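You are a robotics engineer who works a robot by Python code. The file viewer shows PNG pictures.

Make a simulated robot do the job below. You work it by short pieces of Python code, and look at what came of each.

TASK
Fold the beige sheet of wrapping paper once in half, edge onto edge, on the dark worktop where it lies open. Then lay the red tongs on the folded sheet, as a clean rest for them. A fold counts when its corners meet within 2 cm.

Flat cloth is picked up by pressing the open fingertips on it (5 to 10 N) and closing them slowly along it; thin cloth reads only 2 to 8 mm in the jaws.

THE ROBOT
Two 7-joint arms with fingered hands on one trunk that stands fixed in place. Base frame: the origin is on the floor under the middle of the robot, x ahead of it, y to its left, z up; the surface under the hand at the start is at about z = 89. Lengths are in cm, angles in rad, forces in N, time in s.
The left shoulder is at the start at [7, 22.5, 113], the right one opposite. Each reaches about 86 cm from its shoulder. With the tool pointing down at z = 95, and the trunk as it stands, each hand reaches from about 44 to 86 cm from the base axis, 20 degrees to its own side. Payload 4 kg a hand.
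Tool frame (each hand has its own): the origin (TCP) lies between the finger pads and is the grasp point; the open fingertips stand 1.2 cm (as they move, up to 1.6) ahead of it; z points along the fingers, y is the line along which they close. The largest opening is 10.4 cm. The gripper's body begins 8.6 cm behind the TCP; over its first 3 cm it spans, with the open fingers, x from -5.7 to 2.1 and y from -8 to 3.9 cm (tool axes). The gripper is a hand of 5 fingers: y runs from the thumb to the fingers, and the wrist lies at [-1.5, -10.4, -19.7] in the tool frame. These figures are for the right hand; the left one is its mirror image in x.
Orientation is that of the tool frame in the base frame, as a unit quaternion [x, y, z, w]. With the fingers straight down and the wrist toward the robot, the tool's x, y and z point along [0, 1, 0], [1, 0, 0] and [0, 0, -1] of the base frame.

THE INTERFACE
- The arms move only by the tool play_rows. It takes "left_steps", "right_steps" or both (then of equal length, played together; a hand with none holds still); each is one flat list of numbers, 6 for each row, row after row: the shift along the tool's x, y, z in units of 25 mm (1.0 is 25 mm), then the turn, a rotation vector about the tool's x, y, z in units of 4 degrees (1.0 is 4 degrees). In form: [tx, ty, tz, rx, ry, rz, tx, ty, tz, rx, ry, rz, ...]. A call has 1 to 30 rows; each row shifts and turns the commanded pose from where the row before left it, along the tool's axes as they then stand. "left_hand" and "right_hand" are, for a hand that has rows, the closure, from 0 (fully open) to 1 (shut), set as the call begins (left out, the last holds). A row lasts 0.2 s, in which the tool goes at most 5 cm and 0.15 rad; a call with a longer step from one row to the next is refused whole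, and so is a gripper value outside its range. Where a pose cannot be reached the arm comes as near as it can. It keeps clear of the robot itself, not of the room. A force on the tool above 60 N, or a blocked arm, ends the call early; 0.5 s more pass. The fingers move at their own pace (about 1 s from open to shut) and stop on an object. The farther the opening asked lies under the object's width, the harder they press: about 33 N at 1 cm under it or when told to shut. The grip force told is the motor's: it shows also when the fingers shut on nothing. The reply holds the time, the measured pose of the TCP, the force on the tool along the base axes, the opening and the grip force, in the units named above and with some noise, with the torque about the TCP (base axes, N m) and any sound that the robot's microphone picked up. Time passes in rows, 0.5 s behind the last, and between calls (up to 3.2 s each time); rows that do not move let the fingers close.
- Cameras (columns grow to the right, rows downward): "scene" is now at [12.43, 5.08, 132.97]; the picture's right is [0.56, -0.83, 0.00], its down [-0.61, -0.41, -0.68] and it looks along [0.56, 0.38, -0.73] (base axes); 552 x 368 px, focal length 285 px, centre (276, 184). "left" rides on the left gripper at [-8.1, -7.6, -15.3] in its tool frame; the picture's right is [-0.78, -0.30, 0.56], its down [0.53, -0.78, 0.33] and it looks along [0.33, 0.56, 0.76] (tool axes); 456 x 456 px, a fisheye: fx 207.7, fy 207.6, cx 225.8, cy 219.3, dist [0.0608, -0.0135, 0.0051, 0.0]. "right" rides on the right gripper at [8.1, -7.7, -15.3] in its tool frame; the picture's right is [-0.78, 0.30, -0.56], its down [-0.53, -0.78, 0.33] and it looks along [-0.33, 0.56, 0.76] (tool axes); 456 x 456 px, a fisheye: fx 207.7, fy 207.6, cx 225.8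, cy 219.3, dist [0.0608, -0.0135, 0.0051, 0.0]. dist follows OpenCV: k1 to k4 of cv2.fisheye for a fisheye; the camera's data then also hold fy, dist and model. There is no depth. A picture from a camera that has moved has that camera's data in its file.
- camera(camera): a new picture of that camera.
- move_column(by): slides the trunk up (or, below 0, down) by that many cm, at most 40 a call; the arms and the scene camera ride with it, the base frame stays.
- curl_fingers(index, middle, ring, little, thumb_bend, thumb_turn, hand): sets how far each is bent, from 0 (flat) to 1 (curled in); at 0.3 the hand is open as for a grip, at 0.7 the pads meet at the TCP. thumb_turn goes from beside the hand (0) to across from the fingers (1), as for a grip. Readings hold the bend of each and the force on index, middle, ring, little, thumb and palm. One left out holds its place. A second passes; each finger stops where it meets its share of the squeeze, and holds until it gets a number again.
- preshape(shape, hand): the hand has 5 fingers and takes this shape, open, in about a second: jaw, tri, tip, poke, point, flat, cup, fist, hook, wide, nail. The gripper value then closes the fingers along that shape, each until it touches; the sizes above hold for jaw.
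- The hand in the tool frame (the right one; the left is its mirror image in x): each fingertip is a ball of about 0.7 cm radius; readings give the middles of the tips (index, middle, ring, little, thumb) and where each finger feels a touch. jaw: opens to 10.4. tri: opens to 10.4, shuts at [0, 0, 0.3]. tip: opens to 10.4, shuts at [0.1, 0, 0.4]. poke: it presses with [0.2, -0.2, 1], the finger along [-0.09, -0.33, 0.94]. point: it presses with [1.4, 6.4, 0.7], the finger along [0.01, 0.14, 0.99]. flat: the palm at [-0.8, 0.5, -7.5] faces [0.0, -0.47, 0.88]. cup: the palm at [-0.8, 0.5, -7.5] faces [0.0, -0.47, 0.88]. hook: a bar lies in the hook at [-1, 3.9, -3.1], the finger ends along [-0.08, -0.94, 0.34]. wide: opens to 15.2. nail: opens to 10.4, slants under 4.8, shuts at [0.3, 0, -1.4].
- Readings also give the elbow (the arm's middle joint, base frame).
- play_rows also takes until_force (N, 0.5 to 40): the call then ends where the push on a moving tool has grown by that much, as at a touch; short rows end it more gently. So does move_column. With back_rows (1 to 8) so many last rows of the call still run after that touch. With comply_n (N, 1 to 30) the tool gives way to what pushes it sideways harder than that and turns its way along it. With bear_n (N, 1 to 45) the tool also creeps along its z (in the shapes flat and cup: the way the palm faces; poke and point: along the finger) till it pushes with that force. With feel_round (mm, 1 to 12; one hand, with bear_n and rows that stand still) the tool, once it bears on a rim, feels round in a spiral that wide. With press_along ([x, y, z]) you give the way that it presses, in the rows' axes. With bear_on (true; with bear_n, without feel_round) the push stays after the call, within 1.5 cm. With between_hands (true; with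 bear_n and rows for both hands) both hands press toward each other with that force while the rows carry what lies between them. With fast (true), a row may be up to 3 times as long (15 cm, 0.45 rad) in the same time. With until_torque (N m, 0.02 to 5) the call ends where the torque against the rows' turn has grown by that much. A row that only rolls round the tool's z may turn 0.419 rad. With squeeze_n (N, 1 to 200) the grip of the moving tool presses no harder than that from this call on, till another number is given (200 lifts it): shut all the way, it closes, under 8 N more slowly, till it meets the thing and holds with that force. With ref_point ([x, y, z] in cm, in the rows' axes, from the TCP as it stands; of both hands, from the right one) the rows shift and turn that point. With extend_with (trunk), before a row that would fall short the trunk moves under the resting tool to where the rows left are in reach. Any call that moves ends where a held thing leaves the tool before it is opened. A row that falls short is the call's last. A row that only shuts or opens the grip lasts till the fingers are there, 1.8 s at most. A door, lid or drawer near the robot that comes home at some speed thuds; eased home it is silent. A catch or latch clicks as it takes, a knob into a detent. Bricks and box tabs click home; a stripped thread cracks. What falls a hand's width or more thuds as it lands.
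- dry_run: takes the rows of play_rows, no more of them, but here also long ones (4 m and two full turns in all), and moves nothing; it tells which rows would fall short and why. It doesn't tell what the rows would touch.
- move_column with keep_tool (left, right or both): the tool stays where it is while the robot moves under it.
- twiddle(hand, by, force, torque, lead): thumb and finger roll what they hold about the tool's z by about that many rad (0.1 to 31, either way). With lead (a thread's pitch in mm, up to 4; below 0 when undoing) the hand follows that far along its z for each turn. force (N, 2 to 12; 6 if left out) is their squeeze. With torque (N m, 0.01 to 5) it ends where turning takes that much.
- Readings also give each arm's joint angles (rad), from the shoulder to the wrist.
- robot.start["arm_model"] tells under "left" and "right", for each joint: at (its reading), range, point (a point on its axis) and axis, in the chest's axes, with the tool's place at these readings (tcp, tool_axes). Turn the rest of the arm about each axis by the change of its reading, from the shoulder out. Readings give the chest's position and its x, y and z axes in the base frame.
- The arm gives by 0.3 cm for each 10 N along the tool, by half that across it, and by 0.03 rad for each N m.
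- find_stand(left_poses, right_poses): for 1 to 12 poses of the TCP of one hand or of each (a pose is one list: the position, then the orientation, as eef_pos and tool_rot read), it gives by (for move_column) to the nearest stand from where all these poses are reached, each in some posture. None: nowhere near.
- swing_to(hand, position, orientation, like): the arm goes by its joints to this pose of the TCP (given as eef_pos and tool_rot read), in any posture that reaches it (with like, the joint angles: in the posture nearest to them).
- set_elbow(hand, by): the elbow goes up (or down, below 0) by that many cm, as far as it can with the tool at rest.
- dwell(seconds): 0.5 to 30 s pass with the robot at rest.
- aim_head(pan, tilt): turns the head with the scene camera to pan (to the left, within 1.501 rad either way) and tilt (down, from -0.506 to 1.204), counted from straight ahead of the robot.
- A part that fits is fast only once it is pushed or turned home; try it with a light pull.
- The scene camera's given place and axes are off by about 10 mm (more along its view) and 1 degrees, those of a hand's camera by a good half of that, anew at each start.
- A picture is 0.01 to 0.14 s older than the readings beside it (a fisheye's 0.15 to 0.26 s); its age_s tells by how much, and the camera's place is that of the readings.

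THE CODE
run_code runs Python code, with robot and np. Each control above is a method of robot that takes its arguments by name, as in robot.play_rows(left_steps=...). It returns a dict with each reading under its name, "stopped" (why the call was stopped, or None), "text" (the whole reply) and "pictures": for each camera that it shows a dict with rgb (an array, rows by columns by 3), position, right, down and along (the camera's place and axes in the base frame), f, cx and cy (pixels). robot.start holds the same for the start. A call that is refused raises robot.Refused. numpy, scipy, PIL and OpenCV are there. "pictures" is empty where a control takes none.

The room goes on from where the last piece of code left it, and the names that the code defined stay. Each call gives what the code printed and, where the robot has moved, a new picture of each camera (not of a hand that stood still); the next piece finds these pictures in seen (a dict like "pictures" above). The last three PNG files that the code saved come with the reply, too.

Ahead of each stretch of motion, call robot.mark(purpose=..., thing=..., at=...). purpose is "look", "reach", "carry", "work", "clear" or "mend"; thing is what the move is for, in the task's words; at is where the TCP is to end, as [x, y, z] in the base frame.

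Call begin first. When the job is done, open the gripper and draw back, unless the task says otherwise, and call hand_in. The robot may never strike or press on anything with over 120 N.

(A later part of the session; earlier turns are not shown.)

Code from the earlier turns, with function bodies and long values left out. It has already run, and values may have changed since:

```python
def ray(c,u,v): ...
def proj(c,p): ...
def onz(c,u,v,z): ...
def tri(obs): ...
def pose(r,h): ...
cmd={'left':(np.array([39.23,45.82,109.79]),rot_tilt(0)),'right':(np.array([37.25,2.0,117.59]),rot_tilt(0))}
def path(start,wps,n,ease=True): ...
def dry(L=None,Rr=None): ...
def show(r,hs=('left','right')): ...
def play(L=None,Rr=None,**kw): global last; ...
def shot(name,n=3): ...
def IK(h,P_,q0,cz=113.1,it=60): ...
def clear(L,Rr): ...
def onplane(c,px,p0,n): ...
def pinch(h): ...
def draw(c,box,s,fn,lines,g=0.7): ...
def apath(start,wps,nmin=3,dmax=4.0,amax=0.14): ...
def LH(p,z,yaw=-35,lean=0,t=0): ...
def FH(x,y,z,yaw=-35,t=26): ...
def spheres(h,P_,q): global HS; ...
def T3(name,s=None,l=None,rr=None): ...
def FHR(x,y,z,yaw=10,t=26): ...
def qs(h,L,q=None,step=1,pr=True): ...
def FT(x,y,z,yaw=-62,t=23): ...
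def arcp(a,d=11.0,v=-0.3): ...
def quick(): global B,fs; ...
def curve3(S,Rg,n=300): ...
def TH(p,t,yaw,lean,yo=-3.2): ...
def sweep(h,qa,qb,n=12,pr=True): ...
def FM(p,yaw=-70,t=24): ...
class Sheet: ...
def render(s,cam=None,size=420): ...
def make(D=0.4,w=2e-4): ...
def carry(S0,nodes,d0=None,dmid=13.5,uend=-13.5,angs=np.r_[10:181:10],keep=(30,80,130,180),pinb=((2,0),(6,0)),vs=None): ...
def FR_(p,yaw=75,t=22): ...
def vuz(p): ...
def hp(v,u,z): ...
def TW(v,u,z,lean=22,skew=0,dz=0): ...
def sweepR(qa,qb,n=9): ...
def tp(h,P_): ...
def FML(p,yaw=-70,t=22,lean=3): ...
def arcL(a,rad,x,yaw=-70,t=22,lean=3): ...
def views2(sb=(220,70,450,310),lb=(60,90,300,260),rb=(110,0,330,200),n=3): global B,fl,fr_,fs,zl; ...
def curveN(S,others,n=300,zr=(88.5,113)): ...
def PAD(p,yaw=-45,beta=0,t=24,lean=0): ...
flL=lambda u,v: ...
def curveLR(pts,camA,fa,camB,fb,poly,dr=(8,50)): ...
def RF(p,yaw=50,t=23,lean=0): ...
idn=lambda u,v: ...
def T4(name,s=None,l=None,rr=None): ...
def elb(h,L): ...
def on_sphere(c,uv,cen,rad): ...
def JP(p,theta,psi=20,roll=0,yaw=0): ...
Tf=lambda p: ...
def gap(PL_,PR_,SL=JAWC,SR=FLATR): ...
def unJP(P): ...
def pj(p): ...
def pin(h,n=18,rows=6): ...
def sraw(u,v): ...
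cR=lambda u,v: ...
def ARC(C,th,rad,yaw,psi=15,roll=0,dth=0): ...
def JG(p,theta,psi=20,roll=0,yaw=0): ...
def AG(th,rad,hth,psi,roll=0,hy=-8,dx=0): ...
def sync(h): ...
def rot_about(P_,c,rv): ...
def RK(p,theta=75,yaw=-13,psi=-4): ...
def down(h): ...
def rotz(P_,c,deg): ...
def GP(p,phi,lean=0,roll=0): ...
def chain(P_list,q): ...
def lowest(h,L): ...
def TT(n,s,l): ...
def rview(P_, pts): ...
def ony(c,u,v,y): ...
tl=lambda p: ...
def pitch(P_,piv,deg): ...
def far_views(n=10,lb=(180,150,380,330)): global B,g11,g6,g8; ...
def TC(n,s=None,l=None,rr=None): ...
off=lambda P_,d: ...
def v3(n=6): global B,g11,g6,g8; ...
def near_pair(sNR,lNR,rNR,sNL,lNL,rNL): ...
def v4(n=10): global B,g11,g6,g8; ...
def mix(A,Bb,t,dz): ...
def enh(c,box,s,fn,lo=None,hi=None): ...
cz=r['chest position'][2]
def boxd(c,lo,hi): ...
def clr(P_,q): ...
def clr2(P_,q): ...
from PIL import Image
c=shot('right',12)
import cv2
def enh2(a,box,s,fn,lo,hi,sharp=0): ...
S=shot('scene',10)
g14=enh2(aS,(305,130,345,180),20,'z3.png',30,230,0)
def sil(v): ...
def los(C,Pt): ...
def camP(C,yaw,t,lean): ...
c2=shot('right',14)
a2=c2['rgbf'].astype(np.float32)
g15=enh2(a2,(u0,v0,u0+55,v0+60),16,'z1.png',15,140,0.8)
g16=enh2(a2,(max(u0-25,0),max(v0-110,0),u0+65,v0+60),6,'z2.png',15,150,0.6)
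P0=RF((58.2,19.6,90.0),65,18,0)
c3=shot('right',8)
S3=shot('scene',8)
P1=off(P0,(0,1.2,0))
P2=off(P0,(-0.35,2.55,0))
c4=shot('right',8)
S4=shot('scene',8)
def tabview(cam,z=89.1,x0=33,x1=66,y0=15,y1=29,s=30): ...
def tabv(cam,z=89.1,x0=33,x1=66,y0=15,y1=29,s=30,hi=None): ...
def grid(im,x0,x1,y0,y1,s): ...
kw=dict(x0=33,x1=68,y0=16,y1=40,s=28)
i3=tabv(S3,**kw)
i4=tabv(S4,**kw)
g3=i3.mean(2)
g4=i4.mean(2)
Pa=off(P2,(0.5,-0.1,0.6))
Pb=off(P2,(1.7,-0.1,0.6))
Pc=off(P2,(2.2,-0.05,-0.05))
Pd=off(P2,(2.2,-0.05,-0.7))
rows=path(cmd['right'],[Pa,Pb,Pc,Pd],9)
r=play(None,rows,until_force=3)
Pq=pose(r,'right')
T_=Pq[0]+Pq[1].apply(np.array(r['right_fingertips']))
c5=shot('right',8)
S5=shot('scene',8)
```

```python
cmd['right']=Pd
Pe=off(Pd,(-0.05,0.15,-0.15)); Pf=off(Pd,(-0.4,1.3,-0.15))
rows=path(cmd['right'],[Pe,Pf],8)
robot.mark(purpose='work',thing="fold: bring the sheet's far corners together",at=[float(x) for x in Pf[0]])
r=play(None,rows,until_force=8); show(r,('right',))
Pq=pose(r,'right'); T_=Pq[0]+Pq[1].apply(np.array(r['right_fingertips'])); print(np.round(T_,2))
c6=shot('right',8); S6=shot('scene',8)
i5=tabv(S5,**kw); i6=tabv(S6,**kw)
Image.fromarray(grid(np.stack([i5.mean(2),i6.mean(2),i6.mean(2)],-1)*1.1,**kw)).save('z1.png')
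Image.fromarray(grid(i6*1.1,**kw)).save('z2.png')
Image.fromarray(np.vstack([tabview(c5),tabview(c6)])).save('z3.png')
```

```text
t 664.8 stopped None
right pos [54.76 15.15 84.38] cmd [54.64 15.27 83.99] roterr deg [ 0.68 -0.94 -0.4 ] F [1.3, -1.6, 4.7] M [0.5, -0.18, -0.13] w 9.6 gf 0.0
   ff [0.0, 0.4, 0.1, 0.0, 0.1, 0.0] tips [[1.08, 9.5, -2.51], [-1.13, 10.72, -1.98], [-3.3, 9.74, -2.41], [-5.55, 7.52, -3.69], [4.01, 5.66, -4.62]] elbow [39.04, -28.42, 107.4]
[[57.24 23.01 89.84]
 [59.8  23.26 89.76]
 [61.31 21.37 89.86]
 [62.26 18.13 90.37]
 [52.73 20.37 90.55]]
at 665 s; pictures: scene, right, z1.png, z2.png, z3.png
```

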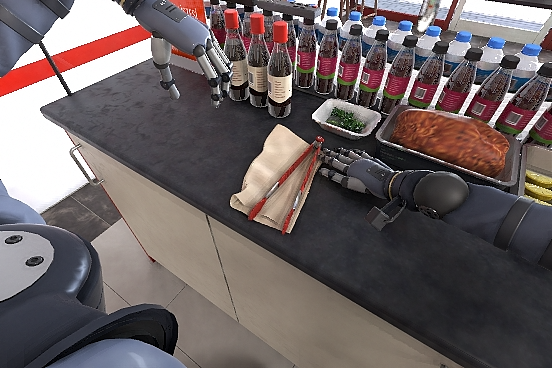

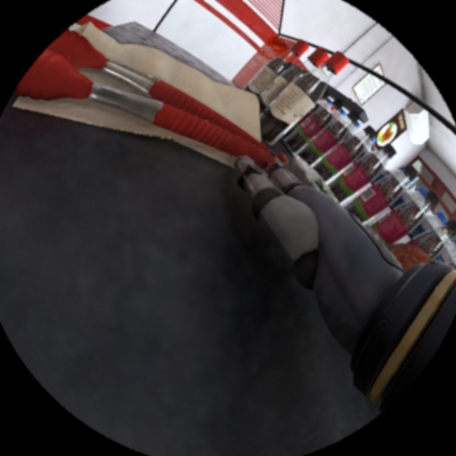

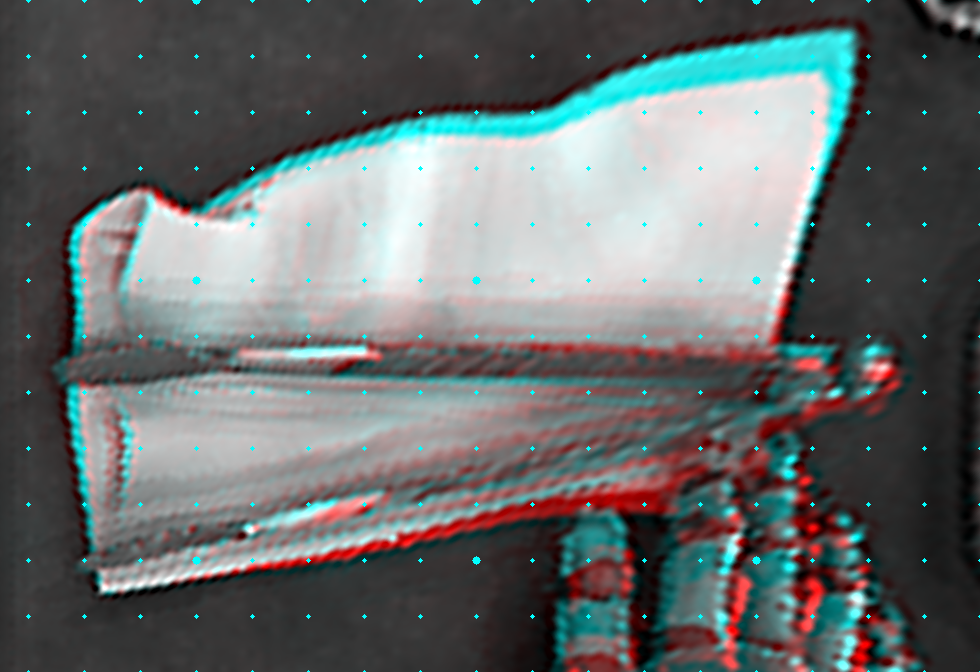

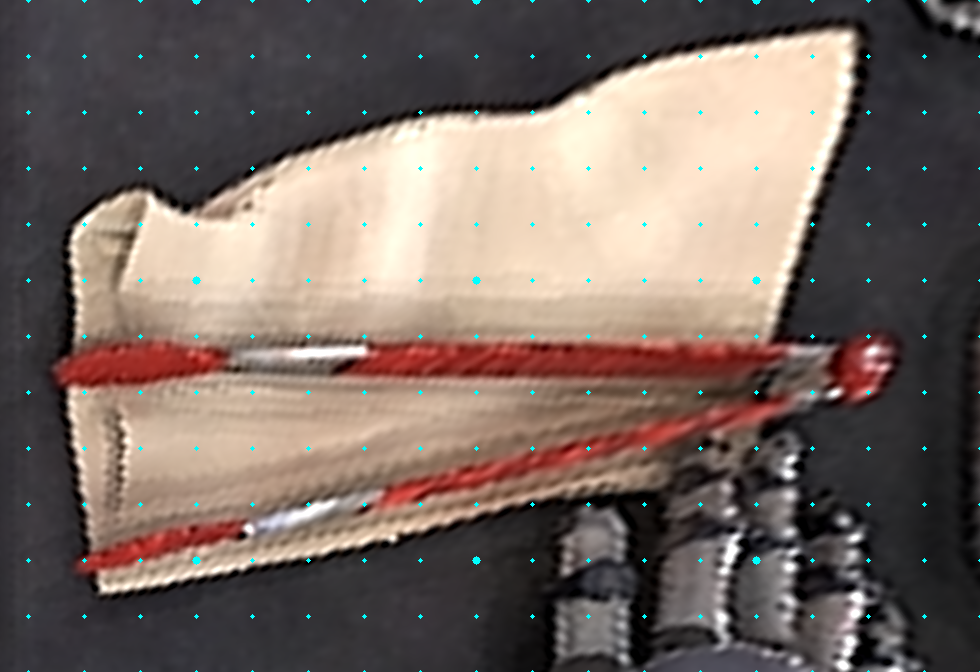

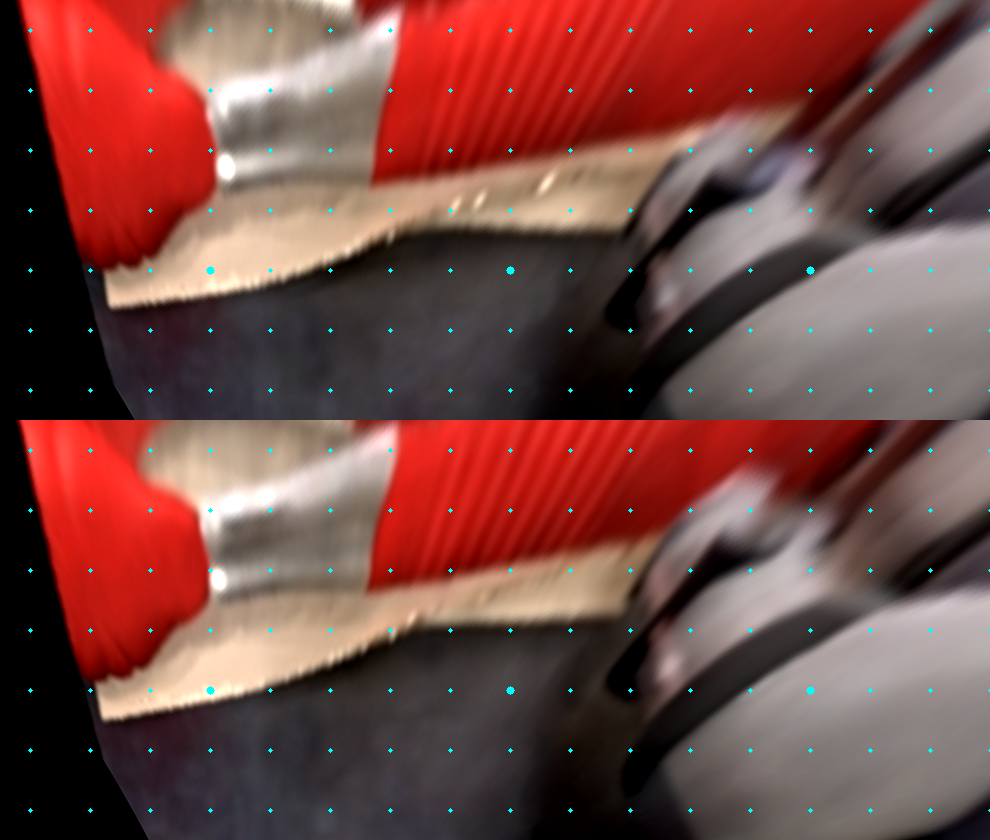

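```python
W=camP((45,8.3,93.3),78,44,-44)
up=[off(Pf,(0.05,-0.1,0.6)),off(Pf,(0.05,-0.25,1.3)),off(Pf,(0,-0.7,2.2))]
rest=path(up[-1],[RF((57.5,20.5,97),70,28,-18),W],12,ease=True)
rows=up+rest
q=r['right_joint angles']
for P_ in rows:
    q,err,mg,_=IK('right',P_,q,cz,it=20)
    T_=P_[0]+P_[1].apply(np.array(r['right_fingertips']))
    print(np.round(T_[1],1),np.round(T_[4],1),clr2(P_,q),round(err,2),round(mg.min(),2))
robot.mark(purpose='look',thing='far corners of the folded sheet',at=[float(x) for x in W[0]])
r=play(None,rows); show(r,('right',))
def look(FLg):
    global c2,a2,S7,g15,g16,g14
    c2=shot('right',14); a2=c2['rgbf'].astype(np.float32); S7=shot('scene',8)
    p=proj(c2,FLg); u0,v0=int(p[0])-25,int(p[1])-45
    g15=enh2(a2,(u0,v0,u0+55,v0+60),16,'z1.png',15,140,0.8)
    g16=enh2(a2,(max(u0-45,0),max(v0-110,0),u0+75,v0+60),6,'z2.png',15,150,0.6)
    g14=enh2(S7['rgbf'].astype(np.float32),(305,130,345,180),20,'z3.png',30,230,0)
look([60.3,22.6,89.1])
```

```text
[59.8 23.4 89.8] [52.7 20.4 90.7] (np.float64(-1.0), (4, 0)) 0.0 0.35
[59.8 23.2 90.5] [52.7 20.3 91.4] (np.float64(-1.0), (4, 0)) 0.0 0.35
[59.7 22.8 91.4] [52.7 19.8 92.3] (np.float64(-1.0), (4, 0)) 0.0 0.35
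[59.4 22.2 92.3] [52.4 19.2 92.9] (np.float64(-1.0), (4, 0)) 0.0 0.37
[59.  21.6 93.6] [52.  18.4 93.6] (np.float64(-0.3), (4, 0)) 0.0 0.39
[58.5 21.  95. ] [51.6 17.6 94.4] (np.float64(1.0), (1, 18)) 0.0 0.39
[57.8 20.6 96.5] [51.2 17.  95.1] (np.float64(1.8), (1, 18)) 0.0 0.37
[57.2 20.6 97.7] [50.8 16.8 95.7] (np.float64(3.1), (1, 18)) 0.0 0.33
[56.5 21.1 98.9] [50.5 17.1 96.2] (np.float64(4.2), (4, 0)) 0.0 0.26
[55.9 22.1 99.9] [50.3 17.8 96.7] (np.float64(3.7), (0, 21)) 0.0 0.2
[ 55.3  23.4 100.7] [50.2 19.  97. ] (np.float64(3.0), (0, 21)) 0.01 0.15
[ 54.8  25.  101.3] [50.2 20.4 97.2] (np.float64(2.4), (0, 21)) 0.01 0.11
[ 54.4  26.7 101.7] [50.2 22.  97.3] (np.float64(1.8), (0, 21)) 0.01 0.09
[ 54.2  28.2 101.9] [50.3 23.5 97.3] (np.float64(1.4), (0, 21)) 0.01 0.07
[ 54.   29.4 102. ] [50.3 24.6 97.3] (np.float64(1.1), (0, 21)) 0.01 0.07
t 668.6 stopped None
right pos [57.85 22.06 95.05] cmd [57.9  22.09 94.86] roterr deg [-0.05 -0.55 -0.44] F [-0.3, -0.6, -0.2] M [-0.01, 0.01, -0.02] w 0.0 gf 0.1
   ff [0.1, 0.0, 0.0, 0.0, 0.0, 0.0] tips [[1.2, 9.61, -2.48], [-1.07, 10.64, -1.87], [-3.3, 9.74, -2.41], [-5.55, 7.52, -3.69], [4.01, 5.66, -4.62]] elbow [38.62, -26.67, 104.39]
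at 669 s; pictures: scene, right, z1.png, z2.png, z3.png
```

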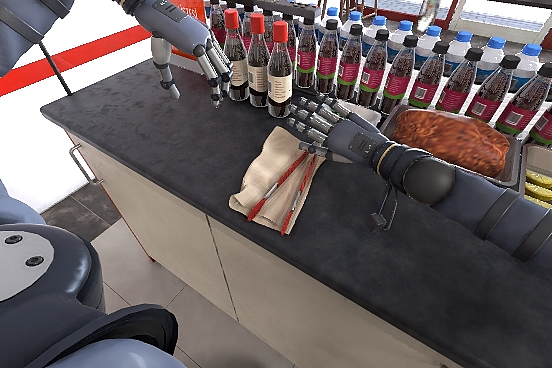

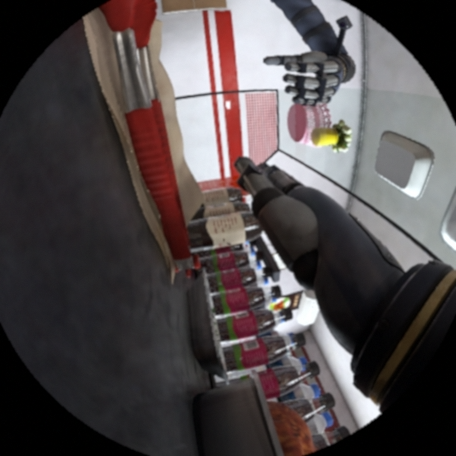

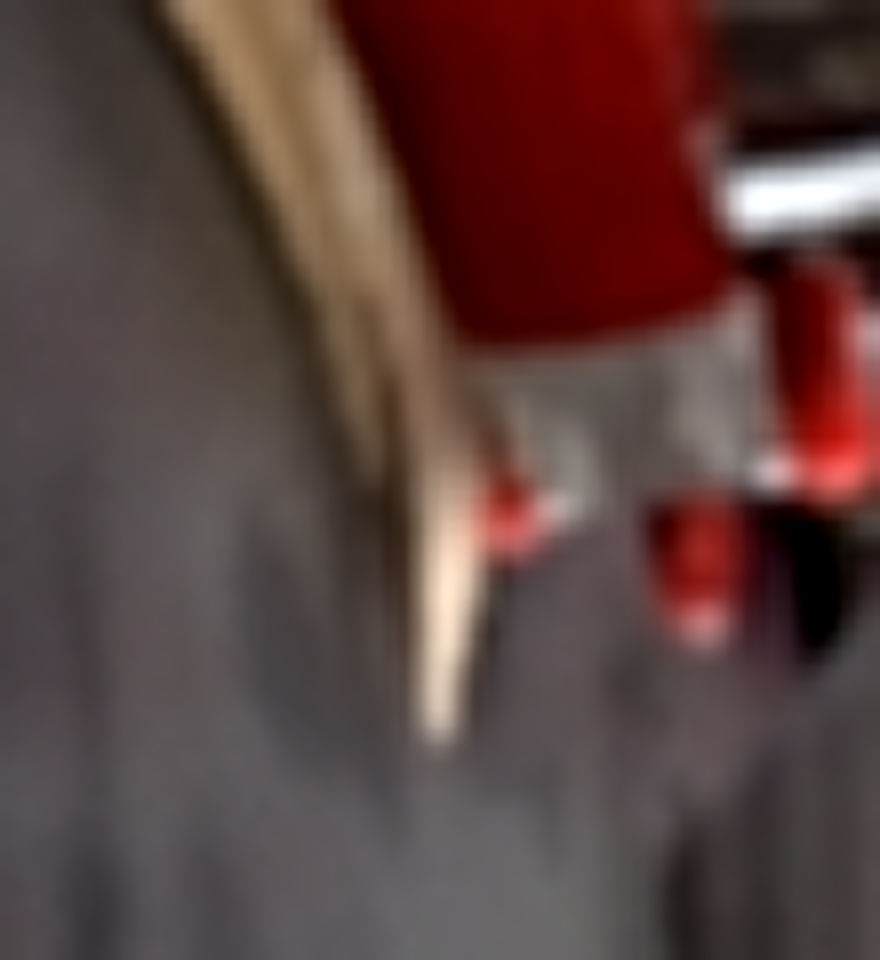

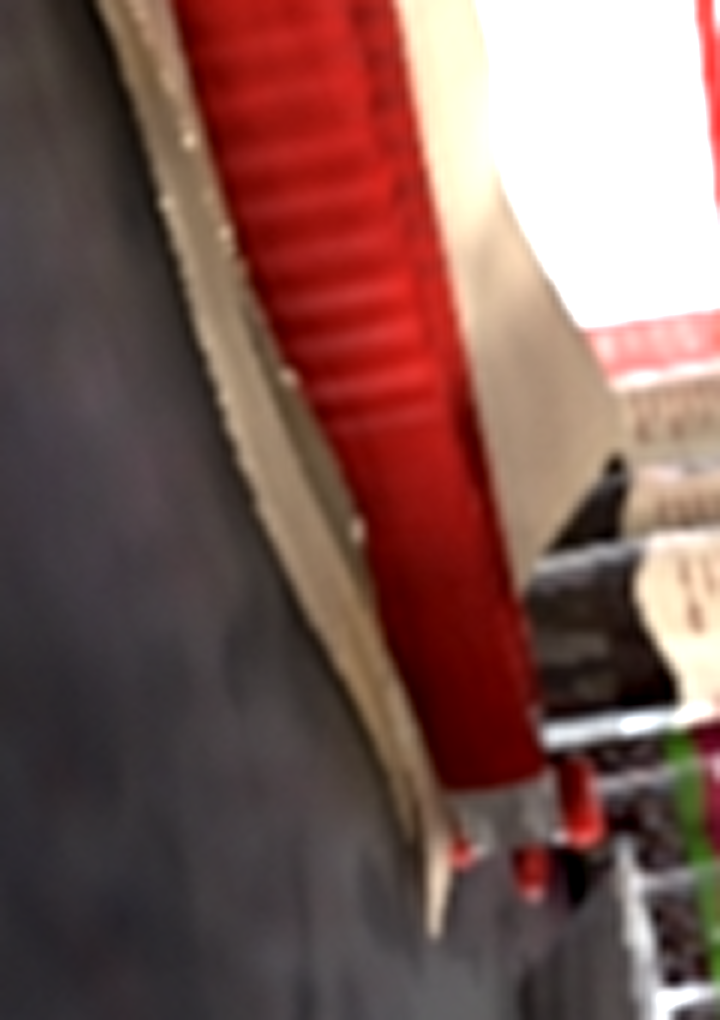

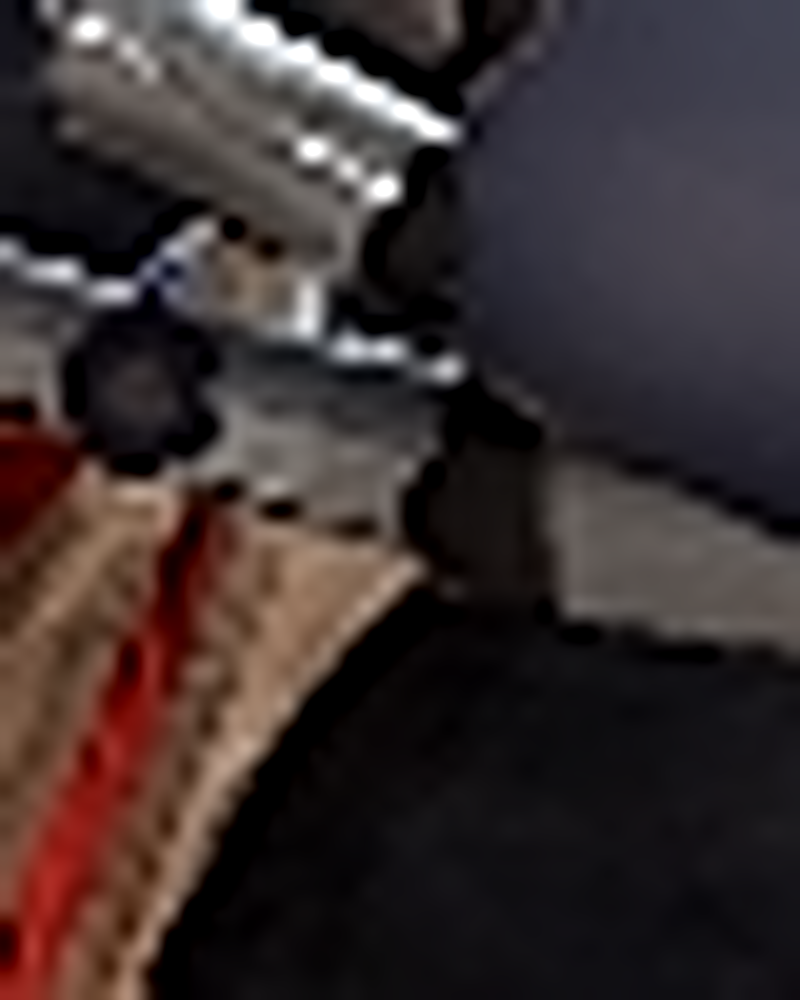

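```python
c2b=shot('right',24); a2=c2b['rgbf'].astype(np.float32)
gg=a2.mean(2); rb=a2[...,0]-a2[...,2]
u,v=g15(410,620); u0,v0=int(u)-12,int(v)-22
np.set_printoptions(linewidth=220)
print(u0,v0); print(np.round(gg[v0:v0+36,u0+4:u0+20]).astype(int))
print(np.round(rb[v0:v0+36,u0+4:u0+20]).astype(int))
for z in (89.0,89.1,89.2,89.3):
    print(z,'FL',np.round(onz(c2,*g15(438,735),z),2),'FR',np.round(onz(c2,*g15(378,480),z),2))
g23=enh2(a2,(u0-3,v0,u0+27,v0+36),28,'z1.png',35,110,0.5)
print(np.round(proj(S7,onz(c2,*g15(438,735),89.1)),1),g14(425,565))
np.set_printoptions(linewidth=120)
```

```text
158 254
[[ 38  49  60  63  65  69  72  68  58  41  27  21  21  22  22  23]
 [ 37  43  54  60  62  65  69  68  61  47  31  22  21  21  22  23]
 [ 37  38  48  56  60  60  64  67  63  52  36  24  21  21  22  23]
 [ 39  37  42  53  58  56  58  66  65  56  41  28  22  21  22  23]
 [ 41  38  41  52  58  55  56  64  65  58  46  34  27  24  24  25]
 [ 43  40  41  50  57  56  55  61  64  60  50  41  35  33  33  34]
 [ 45  41  40  46  55  56  53  57  62  60  54  48  45  45  45  46]
 [ 46  42  40  43  52  56  52  52  60  61  56  51  50  52  54  54]
 [ 47  43  40  42  51  56  50  48  58  62  58  53  51  52  56  58]
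 [ 49  45  41  41  48  54  49  45  57  63  60  55  51  51  57  63]
 [ 50  46  42  40  44  51  49  44  55  64  63  59  54  50  56  64]
 [ 52  48  44  40  41  47  49  44  54  64  67  63  57  50  53  64]
 [ 53  49  45  41  39  44  48  43  52  65  70  69  63  53  53  65]
 [ 54  50  46  42  39  42  44  41  50  67  76  76  71  59  54  63]
 [ 54  52  48  43  39  38  39  38  50  70  82  84  78  65  53  58]
 [ 55  54  50  45  39  36  35  36  50  72  88  91  84  70  58  62]
 [ 54  54  51  45  40  37  36  36  48  73  93  98  91  77  69  72]
 [ 53  53  51  46  40  38  38  37  48  75  98 105  97  83  76  75]
 [ 50  51  51  47  42  40  39  38  50  78 103 109  98  77  67  66]
 [ 49  50  50  48  43  41  41  40  51  81 107 112  96  68  53  54]
 [ 48  49  50  48  44  42  43  42  52  83 109 113  94  64  48  50]
 [ 48  48  49  48  45  44  46  45  54  83 111 111  88  60  49  51]
 [ 48  47  48  48  45  45  48  47  54  83 109 107  79  54  49  52]
 [ 47  47  47  48  46  46  49  49  56  82 107 104  73  49  49  52]
 [ 48  47  47  48  47  47  49  50  57  83 106  99  68  49  49  53]
 [ 48  47  47  48  47  47  49  51  58  83 103  90  61  48  50  52]
 [ 48  48  47  48  47  47  50  52  59  84 101  84  57  49  50  52]
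 [ 49  48  48  48  48  47  49  52  59  83  99  80  55  49  51  53]
 [ 50  49  48  48  48  47  48  52  60  81  95  77  54  50  52  53]
 [ 52  50  49  49  48  48  48  52  58  74  85  71  54  52  52  54]
 [ 54  52  50  50  50  49  49  52  57  65  71  63  55  53  53  54]
 [ 56  54  52  52  51  50  50  52  56  60  61  58  55  54  54  54]
 [ 57  55  54  54  53  52  51  52  56  60  60  59  56  55  54  54]
 [ 58  57  56  56  56  55  53  53  57  61  61  60  58  57  57  56]
 [ 58  58  58  58  58  57  55  55  57  61  62  61  61  60  60  59]
 [ 58  58  59  58  59  59  57  56  58  62  63  63  62  62  62  62]]
[[15 19 24 26 27 27 27 26 26 27 30 34 36 38 39 40]
 [14 17 22 25 27 27 27 27 26 26 28 32 36 38 39 39]
 [13 15 19 23 25 26 27 26 26 26 27 31 35 37 38 39]
 [12 14 17 21 24 25 25 26 26 25 26 29 33 36 37 37]
 [11 13 16 20 22 24 24 25 25 25 25 27 30 32 33 33]
 [11 12 15 18 22 23 23 24 25 25 24 25 26 27 27 26]
 [10 11 14 17 20 22 23 23 24 24 23 23 22 21 20 19]
 [10 10 12 16 19 21 22 22 23 23 23 21 19 17 15 13]
 [10 10 11 14 18 21 21 22 23 23 22 20 18 16 13 11]
 [ 9  9 10 13 16 19 21 21 22 23 22 21 19 17 14 11]
 [ 8  9  9 11 15 18 20 21 22 22 22 21 20 19 16 13]
 [ 8  8  9 10 13 16 19 19 21 22 22 22 22 22 20 16]
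 [ 7  8  8  9 12 14 17 18 20 21 22 23 24 25 25 20]
 [ 7  7  8  8 10 13 15 17 19 21 22 24 26 30 32 27]
 [ 6  7  7  8  9 11 13 15 18 20 23 25 30 37 40 35]
 [ 6  6  7  7  8 10 12 14 17 20 24 28 34 43 48 44]
 [ 5  6  7  7  8  9 11 13 16 20 24 29 37 47 52 47]
 [ 5  6  6  7  8  9 10 13 16 21 25 29 36 43 47 43]
 [ 4  5  6  6  7  9 10 12 16 21 25 28 31 34 34 30]
 [ 4  4  5  6  7  8 10 12 16 20 24 26 25 23 20 17]
 [ 3  4  5  5  6  8  9 12 16 20 24 24 21 16 11  8]
 [ 3  3  4  5  6  7  9 11 15 20 23 23 18 12  7  4]
 [ 2  3  4  4  6  7  8 11 15 19 22 21 16 10  5  4]
 [ 2  3  3  4  5  6  8 10 14 18 21 20 14  9  5  3]
 [ 2  2  3  3  4  5  7  9 13 18 20 18 13  7  4  3]
 [ 1  2  2  3  4  5  6  8 12 17 19 17 12  6  4  3]
 [ 1  1  2  2  3  4  5  7 11 16 18 15 10  6  4  3]
 [ 1  1  2  2  3  3  5  6 10 14 16 14  9  5  3  3]
 [ 1  1  1  2  2  3  4  5  8 12 14 12  7  4  3  3]
 [ 0  1  1  1  2  2  3  4  6  9 11  9  6  4  3  3]
 [ 1  1  1  1  2  2  2  3  4  6  7  6  4  3  2  2]
 [ 1  1  1  1  1  2  2  2  3  4  4  4  3  2  2  2]
 [ 1  1  1  1  1  1  1  2  2  2  2  2  2  2  2  2]
 [ 1  1  1  1  1  1  1  1  1  1  1  2  1  1  1  2]
 [ 1  1  1  1  1  1  1  1  1  1  1  1  1  1  1  1]
 [ 1  1  1  1  1  1  1  1  0  0  1  1  1  1  1  1]]
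89.0 FL [61.21 23.4  89.  ] FR [59.66 24.25 89.  ]
89.1 FL [60.82 23.05 89.1 ] FR [59.31 23.88 89.1 ]
89.2 FL [60.44 22.69 89.2 ] FR [58.96 23.51 89.2 ]
89.3 FL [60.05 22.34 89.3 ] FR [58.61 23.14 89.3 ]
[328.2 150.9] (325.775, 157.775)
at 669 s; pictures: z1.png
```

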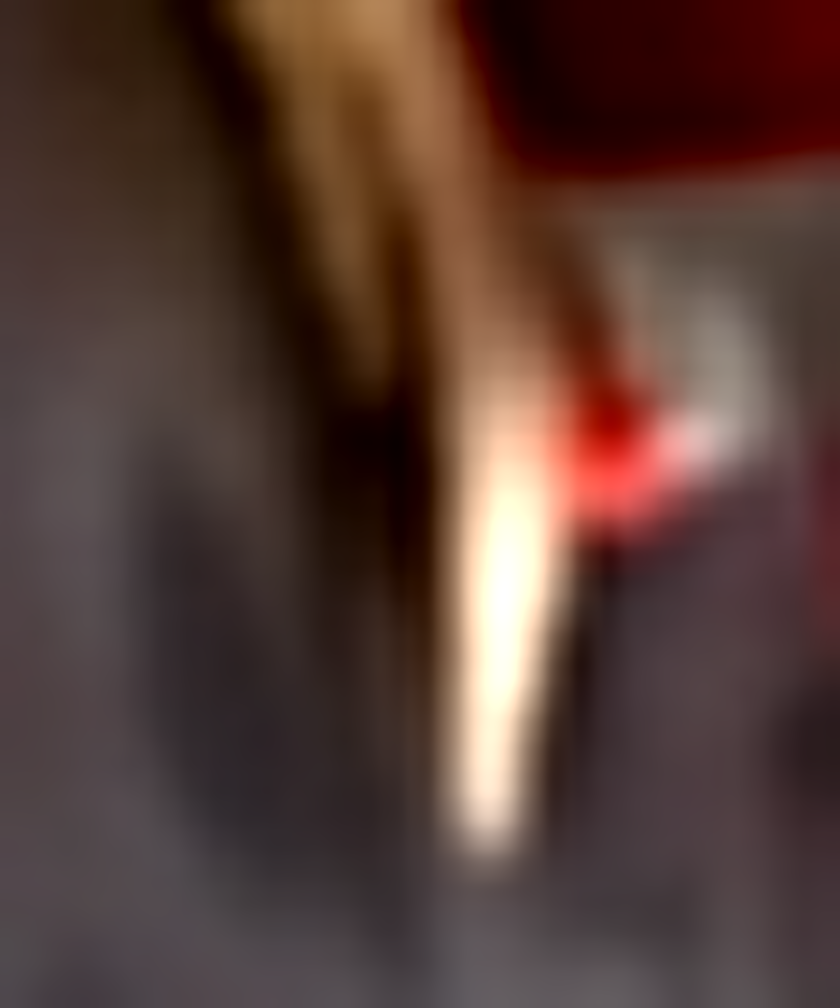

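```python
cW=c2b
q0=r['right_joint angles']
for C,yaw,t_,lean in [((38.5,11,93.3),78,44,-44),((38.5,11,93.3),78,44,-40),((38.5,11,93.3),72,44,-36),((38,9,93.3),75,44,-38),((38,12,93.3),70,44,-34)]:
    X=camP(C,yaw,t_,lean); rows=path(cmd['right'],[X],8); q=q0; out=[]
    for P_ in rows:
        q,err,mg,_=IK('right',P_,q,cz,it=20); out.append((float(clr2(P_,q)[0]),round(err,2),round(float(mg.min()),2)))
    print(C,yaw,lean,out[-1],min(o[0] for o in out),min(o[2] for o in out)); print(dry(None,rows)); clear(None,rows)
```

```text
(38.5, 11, 93.3) 78 -44 (1.1, np.float64(0.85), 0.0) 1.1 0.0
every row is in reach
right fingertips at the last pose, as now bent (base frame): [[45.8, 31.2, 100.2], [47.5, 32.0, 101.9], [48.9, 30.7, 103.2], [50.4, 27.8, 104.4], [43.8, 27.1, 97.3]]
gap between the arms: [14.3, 13.6, 12.7, 11.8, 10.9, 10.2, 9.6, 9.2] 
lowest non-tip part: 90.3
(38.5, 11, 93.3) 78 -40 (1.2, np.float64(0.01), 0.0) 1.1 0.0
every row is in reach
right fingertips at the last pose, as now bent (base frame): [[46.3, 31.1, 100.0], [48.1, 31.9, 101.6], [49.6, 30.6, 102.8], [51.2, 27.7, 103.8], [44.0, 27.1, 97.2]]
gap between the arms: [14.3, 13.7, 12.9, 12.0, 11.2, 10.5, 10.0, 9.6] 
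lowest non-tip part: 90.3
(38.5, 11, 93.3) 72 -36 (1.2, np.float64(0.58), 0.0) 1.1 0.0
every row is in reach
right fingertips at the last pose, as now bent (base frame): [[48.8, 30.0, 99.7], [50.7, 30.6, 101.3], [52.2, 29.1, 102.3], [53.5, 26.0, 103.2], [45.9, 26.3, 97.1]]
gap between the arms: [14.5, 14.1, 13.7, 13.2, 12.7, 12.3, 12.0, 11.8] 
lowest non-tip part: 90.3
(38, 9, 93.3) 75 -38 (1.2, np.float64(0.18), 0.0) 1.1 0.0
every row is in reach
right fingertips at the last pose, as now bent (base frame): [[47.0, 28.6, 99.9], [48.9, 29.3, 101.5], [50.4, 27.8, 102.6], [51.9, 24.9, 103.5], [44.5, 24.7, 97.2]]
gap between the arms: [14.5, 14.0, 13.5, 13.0, 12.5, 12.1, 11.7, 11.5] 
lowest non-tip part: 90.3
(38, 12, 93.3) 70 -34 (1.0, np.float64(1.11), 0.0) 1.0 0.0
every row is in reach
right fingertips at the last pose, as now bent (base frame): [[49.1, 30.6, 99.6], [51.2, 31.1, 101.1], [52.6, 29.5, 102.1], [53.8, 26.4, 102.9], [46.1, 27.0, 97.0]]
gap between the arms: [14.5, 14.1, 13.7, 13.2, 12.7, 12.3, 12.0, 11.9] 
lowest non-tip part: 90.3
at 669 s; pictures: scene
```

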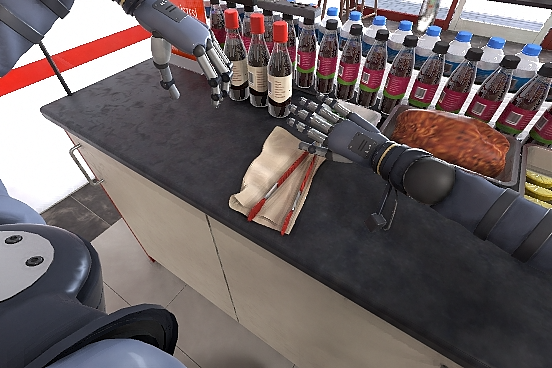

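```python
X=camP((48,0,93.8),76,42,-40); rows=path(cmd['right'],[X],8); q=q0
for P_ in rows:
    q,err,mg,_=IK('right',P_,q,cz,it=20); print(clr2(P_,q),round(err,2),round(float(mg.min()),2))
t=dry(None,rows); print(t)
if 'every row is in reach' in t:
    robot.mark(purpose='clear',thing='folded sheet and tongs',at=[float(x) for x in X[0]])
    r=play(None,rows,until_force=8); show(r,('right',))
    cX=shot('right',24); aX=cX['rgbf'].astype(np.float32); S8=shot('scene',12)
    p=proj(cX,[60.2,23.3,89.1]); u0,v0=int(p[0])-15,int(p[1])-20
    g24=enh2(aX,(u0,v0,u0+32,v0+38),26,'z1.png',30,120,0.5)
    g14=enh2(S8['rgbf'].astype(np.float32),(305,130,345,180),20,'z2.png',30,230,0)
    Image.fromarray(grid(tabv(S8,**kw)*1.1,**kw)).save('z3.png')
```

```text
(np.float64(1.2), (0, 21)) 0.01 0.07
(np.float64(1.2), (0, 21)) 0.01 0.08
(np.float64(1.3), (0, 21)) 0.01 0.09
(np.float64(1.4), (0, 21)) 0.01 0.1
(np.float64(1.5), (0, 21)) 0.01 0.11
(np.float64(1.6), (0, 21)) 0.01 0.12
(np.float64(1.7), (0, 21)) 0.01 0.13
(np.float64(1.7), (0, 21)) 0.01 0.14
every row is in reach
right fingertips at the last pose, as now bent (base frame): [[56.9, 19.8, 100.0], [58.8, 20.5, 101.6], [60.2, 19.1, 102.8], [61.6, 16.1, 103.9], [54.4, 15.8, 97.3]]
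t 673.1 stopped None
right pos [61.6  12.86 94.24] cmd [61.76 13.02 94.24] roterr deg [-0.06 -0.28  0.05] F [0.9, 0.2, 0.5] M [0.03, -0.03, 0.0] w 0.0 gf 0.1
   ff [0.0, 0.0, 0.0, 0.0, 0.1, 0.0] tips [[1.2, 9.61, -2.48], [-1.07, 10.64, -1.87], [-3.3, 9.74, -2.41], [-5.55, 7.52, -3.69], [4.01, 5.66, -4.62]] elbow [37.96, -32.79, 107.35]
at 673 s; pictures: scene, right, z1.png, z2.png, z3.png
```

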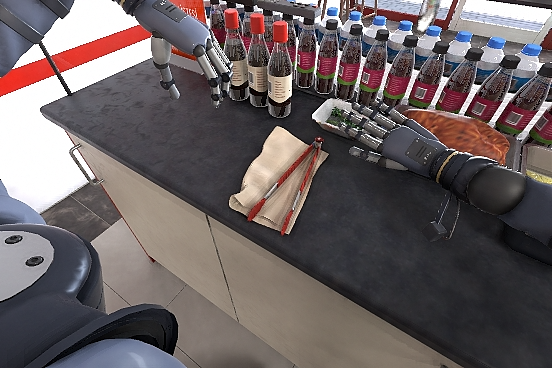

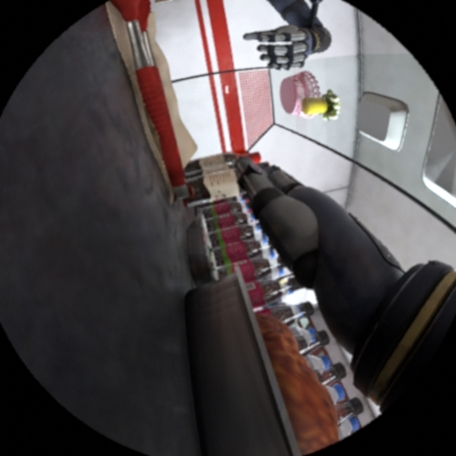

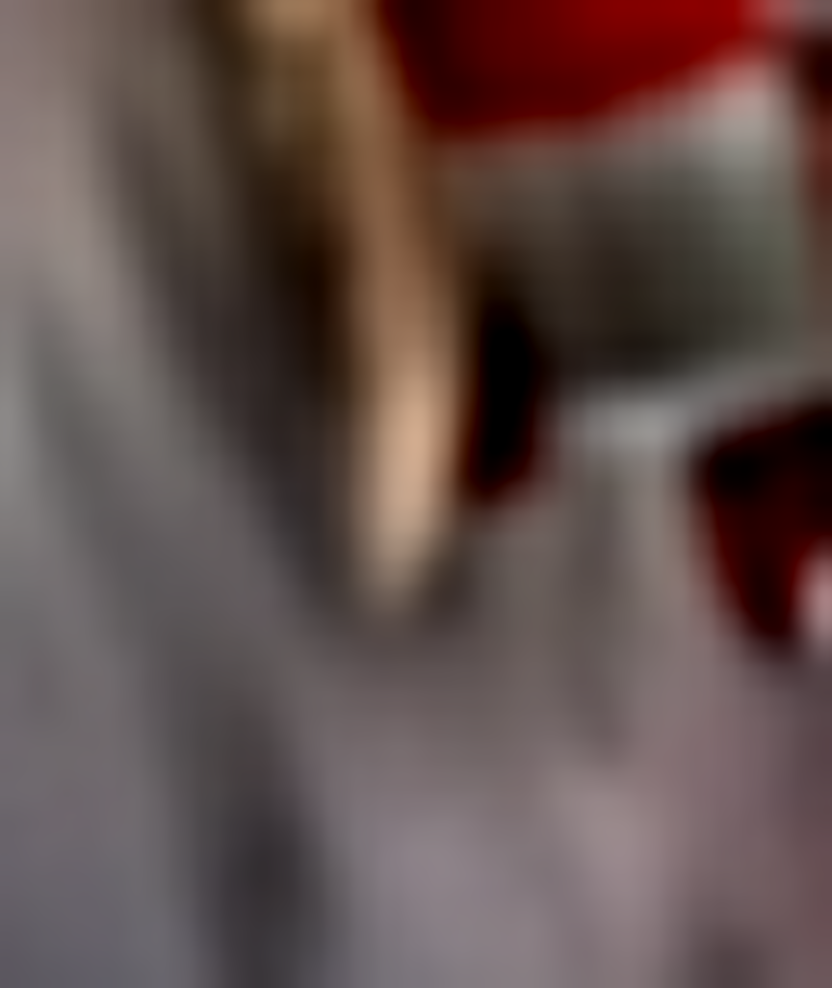

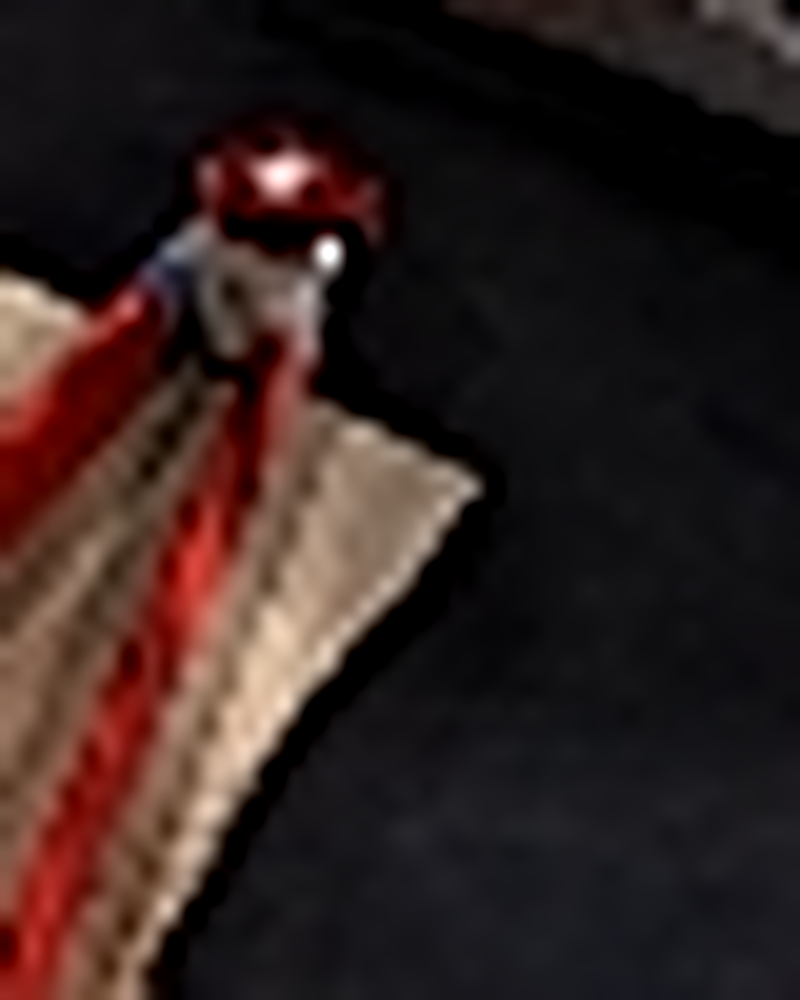

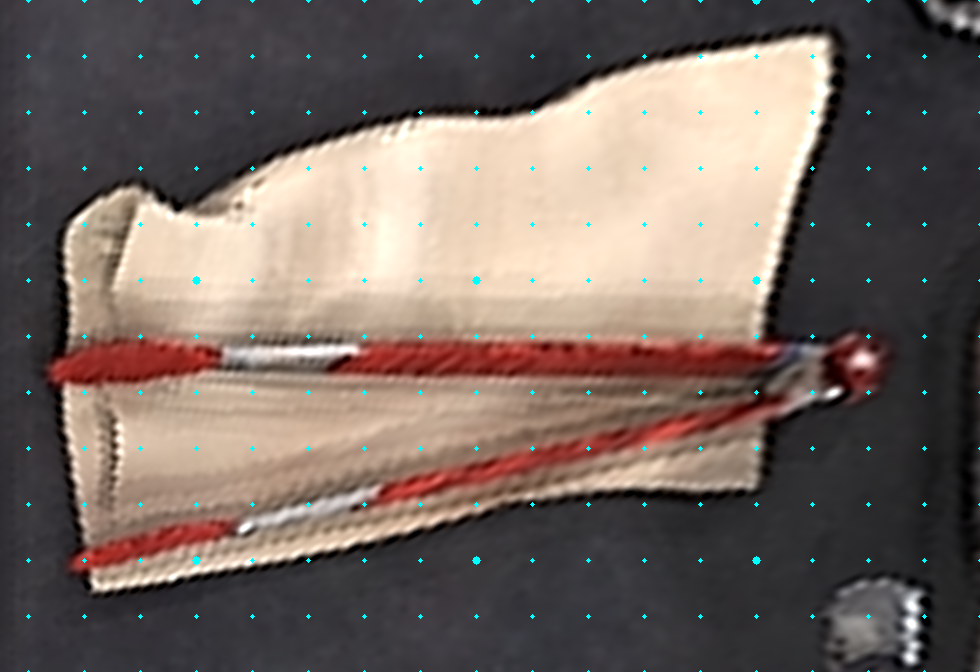

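```python
np.set_printoptions(linewidth=220)
gg=aX.mean(2); rb=aX[...,0]-aX[...,2]
print(u0,v0,cX['position'],S8['position']); 
print(np.c_[np.arange(v0-8,v0+27),np.round(gg[v0-8:v0+27,u0+4:u0+20]).astype(int)])
FL2,e=tri([(S8,*g14(484,485)),(cW,172.2,283.7),(cX,*g24(392,610))]); print('FL',FL2,e)
print('FL scene only',onz(S8,*g14(484,485),89.1), 'W',onz(cW,172.2,283.7,89.1),'X',onz(cX,*g24(392,610),89.1))
for yv in (170,200,240,280):
    FR2,e=tri([(cW,168.0,267.6),(cX,*g24(300+(yv-170)*0.15,yv))]); FL3,_=tri([(cW,172.2,283.7),(cX,*g24(392,610))])
    print(yv,'FR',FR2,e,'FL',FL3,'d',np.linalg.norm(FR2-FL3).round(2))
g25=enh2(aX,(u0-25,v0-50,u0+35,v0+35),12,'z1.png',25,130,1.0)
np.set_printoptions(linewidth=120)
```

```text
156 182 [47.75  0.19 93.6 ] [ 11.72   5.02 132.76]
[[174  48  44  53  69  80  82  75  59  37  23  21  23  24  26  28  30]
 [175  50  43  48  64  76  81  79  66  44  26  20  21  23  25  27  29]
 [176  51  45  47  62  75  81  81  71  51  29  19  20  23  25  26  29]
 [177  54  48  48  59  72  79  82  75  56  33  19  19  23  24  26  28]
 [178  56  51  46  51  64  75  80  76  61  39  23  20  22  24  26  28]
 [179  57  52  46  46  56  69  77  77  67  49  29  20  21  24  26  28]
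 [180  59  55  49  45  50  63  74  78  71  56  35  22  21  24  26  28]
 [181  61  57  52  46  47  59  71  75  71  59  40  25  21  24  26  28]
 [182  62  59  54  47  45  54  65  69  67  61  45  29  22  24  26  28]
 [183  63  60  56  50  45  49  58  61  62  62  51  34  23  24  26  28]
 [184  63  61  59  53  46  47  54  55  58  64  57  40  26  24  25  27]
 [185  62  61  59  55  48  48  54  54  57  64  60  46  32  26  26  28]
 [186  62  59  59  55  49  48  53  53  55  62  62  51  39  34  36  38]
 [187  61  57  58  56  50  47  49  49  52  59  62  55  47  46  47  51]
 [188  62  56  56  56  50  45  44  46  50  58  62  57  52  53  53  54]
 [189  64  57  55  55  51  45  42  43  48  56  63  59  53  53  53  53]
 [190  66  58  54  53  51  45  41  41  44  54  62  60  53  51  50  50]
 [191  69  60  54  52  50  44  40  38  40  50  62  62  55  50  46  45]
 [192  71  62  54  50  49  44  40  37  38  50  62  64  58  49  41  40]
 [193  72  64  55  50  48  44  40  37  38  51  63  66  62  51  38  35]
 [194  72  66  57  51  47  44  41  38  39  50  64  69  65  53  36  29]
 [195  72  67  59  52  48  45  42  40  40  49  64  72  69  55  34  24]
 [196  71  68  62  55  49  46  44  41  41  50  64  76  74  57  34  22]
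 [197  69  69  64  58  51  47  44  43  44  52  67  81  79  59  33  23]
 [198  68  68  66  61  54  49  45  45  47  55  71  84  81  58  31  23]
 [199  66  67  66  63  58  51  46  46  49  57  73  85  80  55  30  26]
 [200  65  66  66  65  61  55  49  47  50  59  74  85  78  53  35  37]
 [201  64  65  65  64  63  58  52  48  50  59  74  84  76  56  46  51]
 [202  63  63  64  64  63  61  55  50  50  58  72  80  71  57  54  59]
 [203  63  63  63  63  63  62  58  52  50  57  68  72  62  53  56  61]
 [204  64  62  62  62  63  63  61  55  52  56  64  65  55  51  56  61]
 [205  64  62  62  62  62  63  61  58  55  55  59  59  53  52  57  61]
 [206  65  63  61  60  61  62  62  61  58  57  58  57  56  57  59  62]
 [207  67  64  60  59  59  60  62  63  62  61  60  60  60  60  61  63]
 [208  67  64  60  58  58  59  61  64  65  64  63  63  63  63  63  64]]
FL [60.03 22.43 89.17] [array([ 0.4, -0.2]), array([-1.6, -0.8]), array([ 0.7, -0.1])]
FL scene only [59.98 22.5  89.1 ] W [60.94 23.12 89.1 ] X [59.97 22.34 89.1 ]
170 FR [57.48 21.91 89.53] [array([-0.9,  0.3]), array([ 0.7, -0.2])] FL [59.82 22.08 89.27] d 2.36
200 FR [57.76 22.21 89.45] [array([-0.9,  0.3]), array([ 0.7, -0.2])] FL [59.82 22.08 89.27] d 2.07
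240 FR [58.15 22.62 89.33] [array([-0.9,  0.3]), array([ 0.7, -0.2])] FL [59.82 22.08 89.27] d 1.76
280 FR [58.55 23.05 89.22] [array([-0.8,  0.3]), array([ 0.7, -0.2])] FL [59.82 22.08 89.27] d 1.6
at 673 s; pictures: z1.png
```

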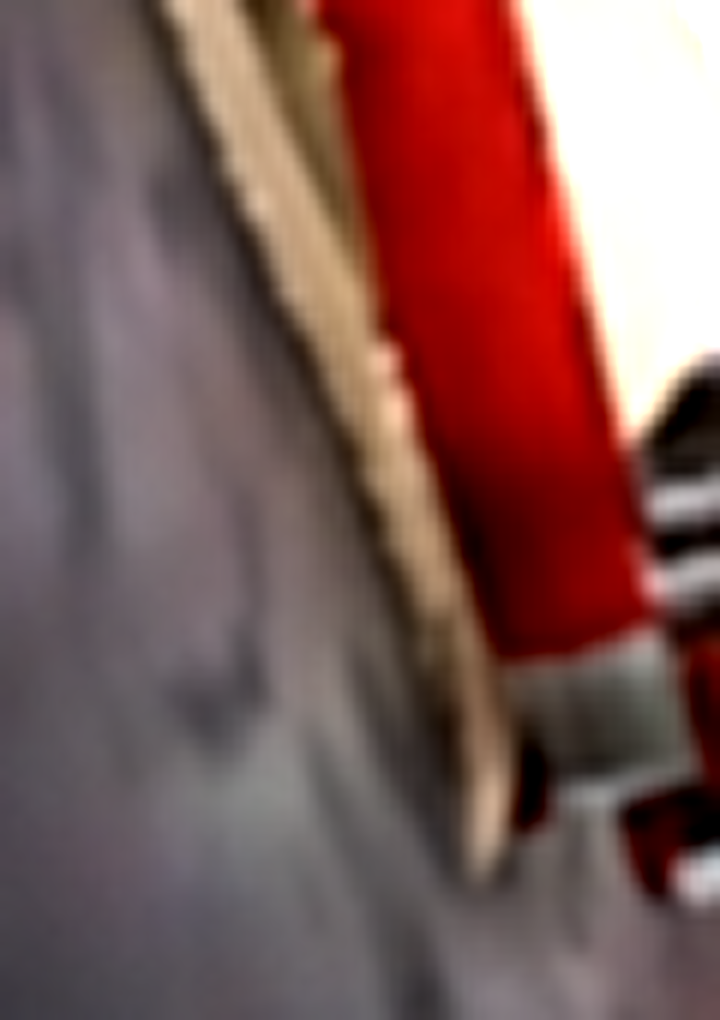

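```python
i7=tabv(S7,**kw); i8=tabv(S8,**kw)
print(S7['position'],S8['position'],S['position'])
Image.fromarray(grid(np.stack([i7.mean(2),i8.mean(2),i8.mean(2)],-1)*1.1,**kw)).save('z1.png')
FLt=np.array([60.0,22.45,89.1])
def fixcam(cam,u,v,Pt):
    d=ray(cam,u,v); w=Pt-cam['position']; e=w-d*(w@d)/(d@d)
    o=dict(cam); o['position']=cam['position']+e; print('shift',np.round(e,2)); return o
cWf=fixcam(cW,172.2,283.5,FLt); cXf=fixcam(cX,170.6,204.0,FLt)
def tv2(cam,z=89.1,x0=44,x1=64,y0=18,y1=28,s=50,lo=25,hi=120):
    im=tabv(cam,z,x0,x1,y0,y1,s); im=np.clip((im-lo)/(hi-lo),0,1)*255; im=im.astype(np.uint8).copy()
    for x in range(x0,x1+1):
        for y in range(y0,y1+1):
            cv2.circle(im,(int((x-x0)*s),int((y1-y)*s)),2 if (x%5 or y%5) else 5,(0,255,255),-1)
    return im
Image.fromarray(np.vstack([tv2(cWf),tv2(cXf)])).save('z2.png')
Image.fromarray(np.vstack([tv2(c),tv2(S8,lo=30,hi=230)])).save('z3.png')
```

```text
[ 11.72   5.01 132.76] [ 11.72   5.02 132.76] [ 11.72   5.02 132.87]
shift [-0.11  0.06 -0.21]
shift [ 0.08 -0.04 -0.01]
at 673 s; pictures: z1.png, z2.png, z3.png
```

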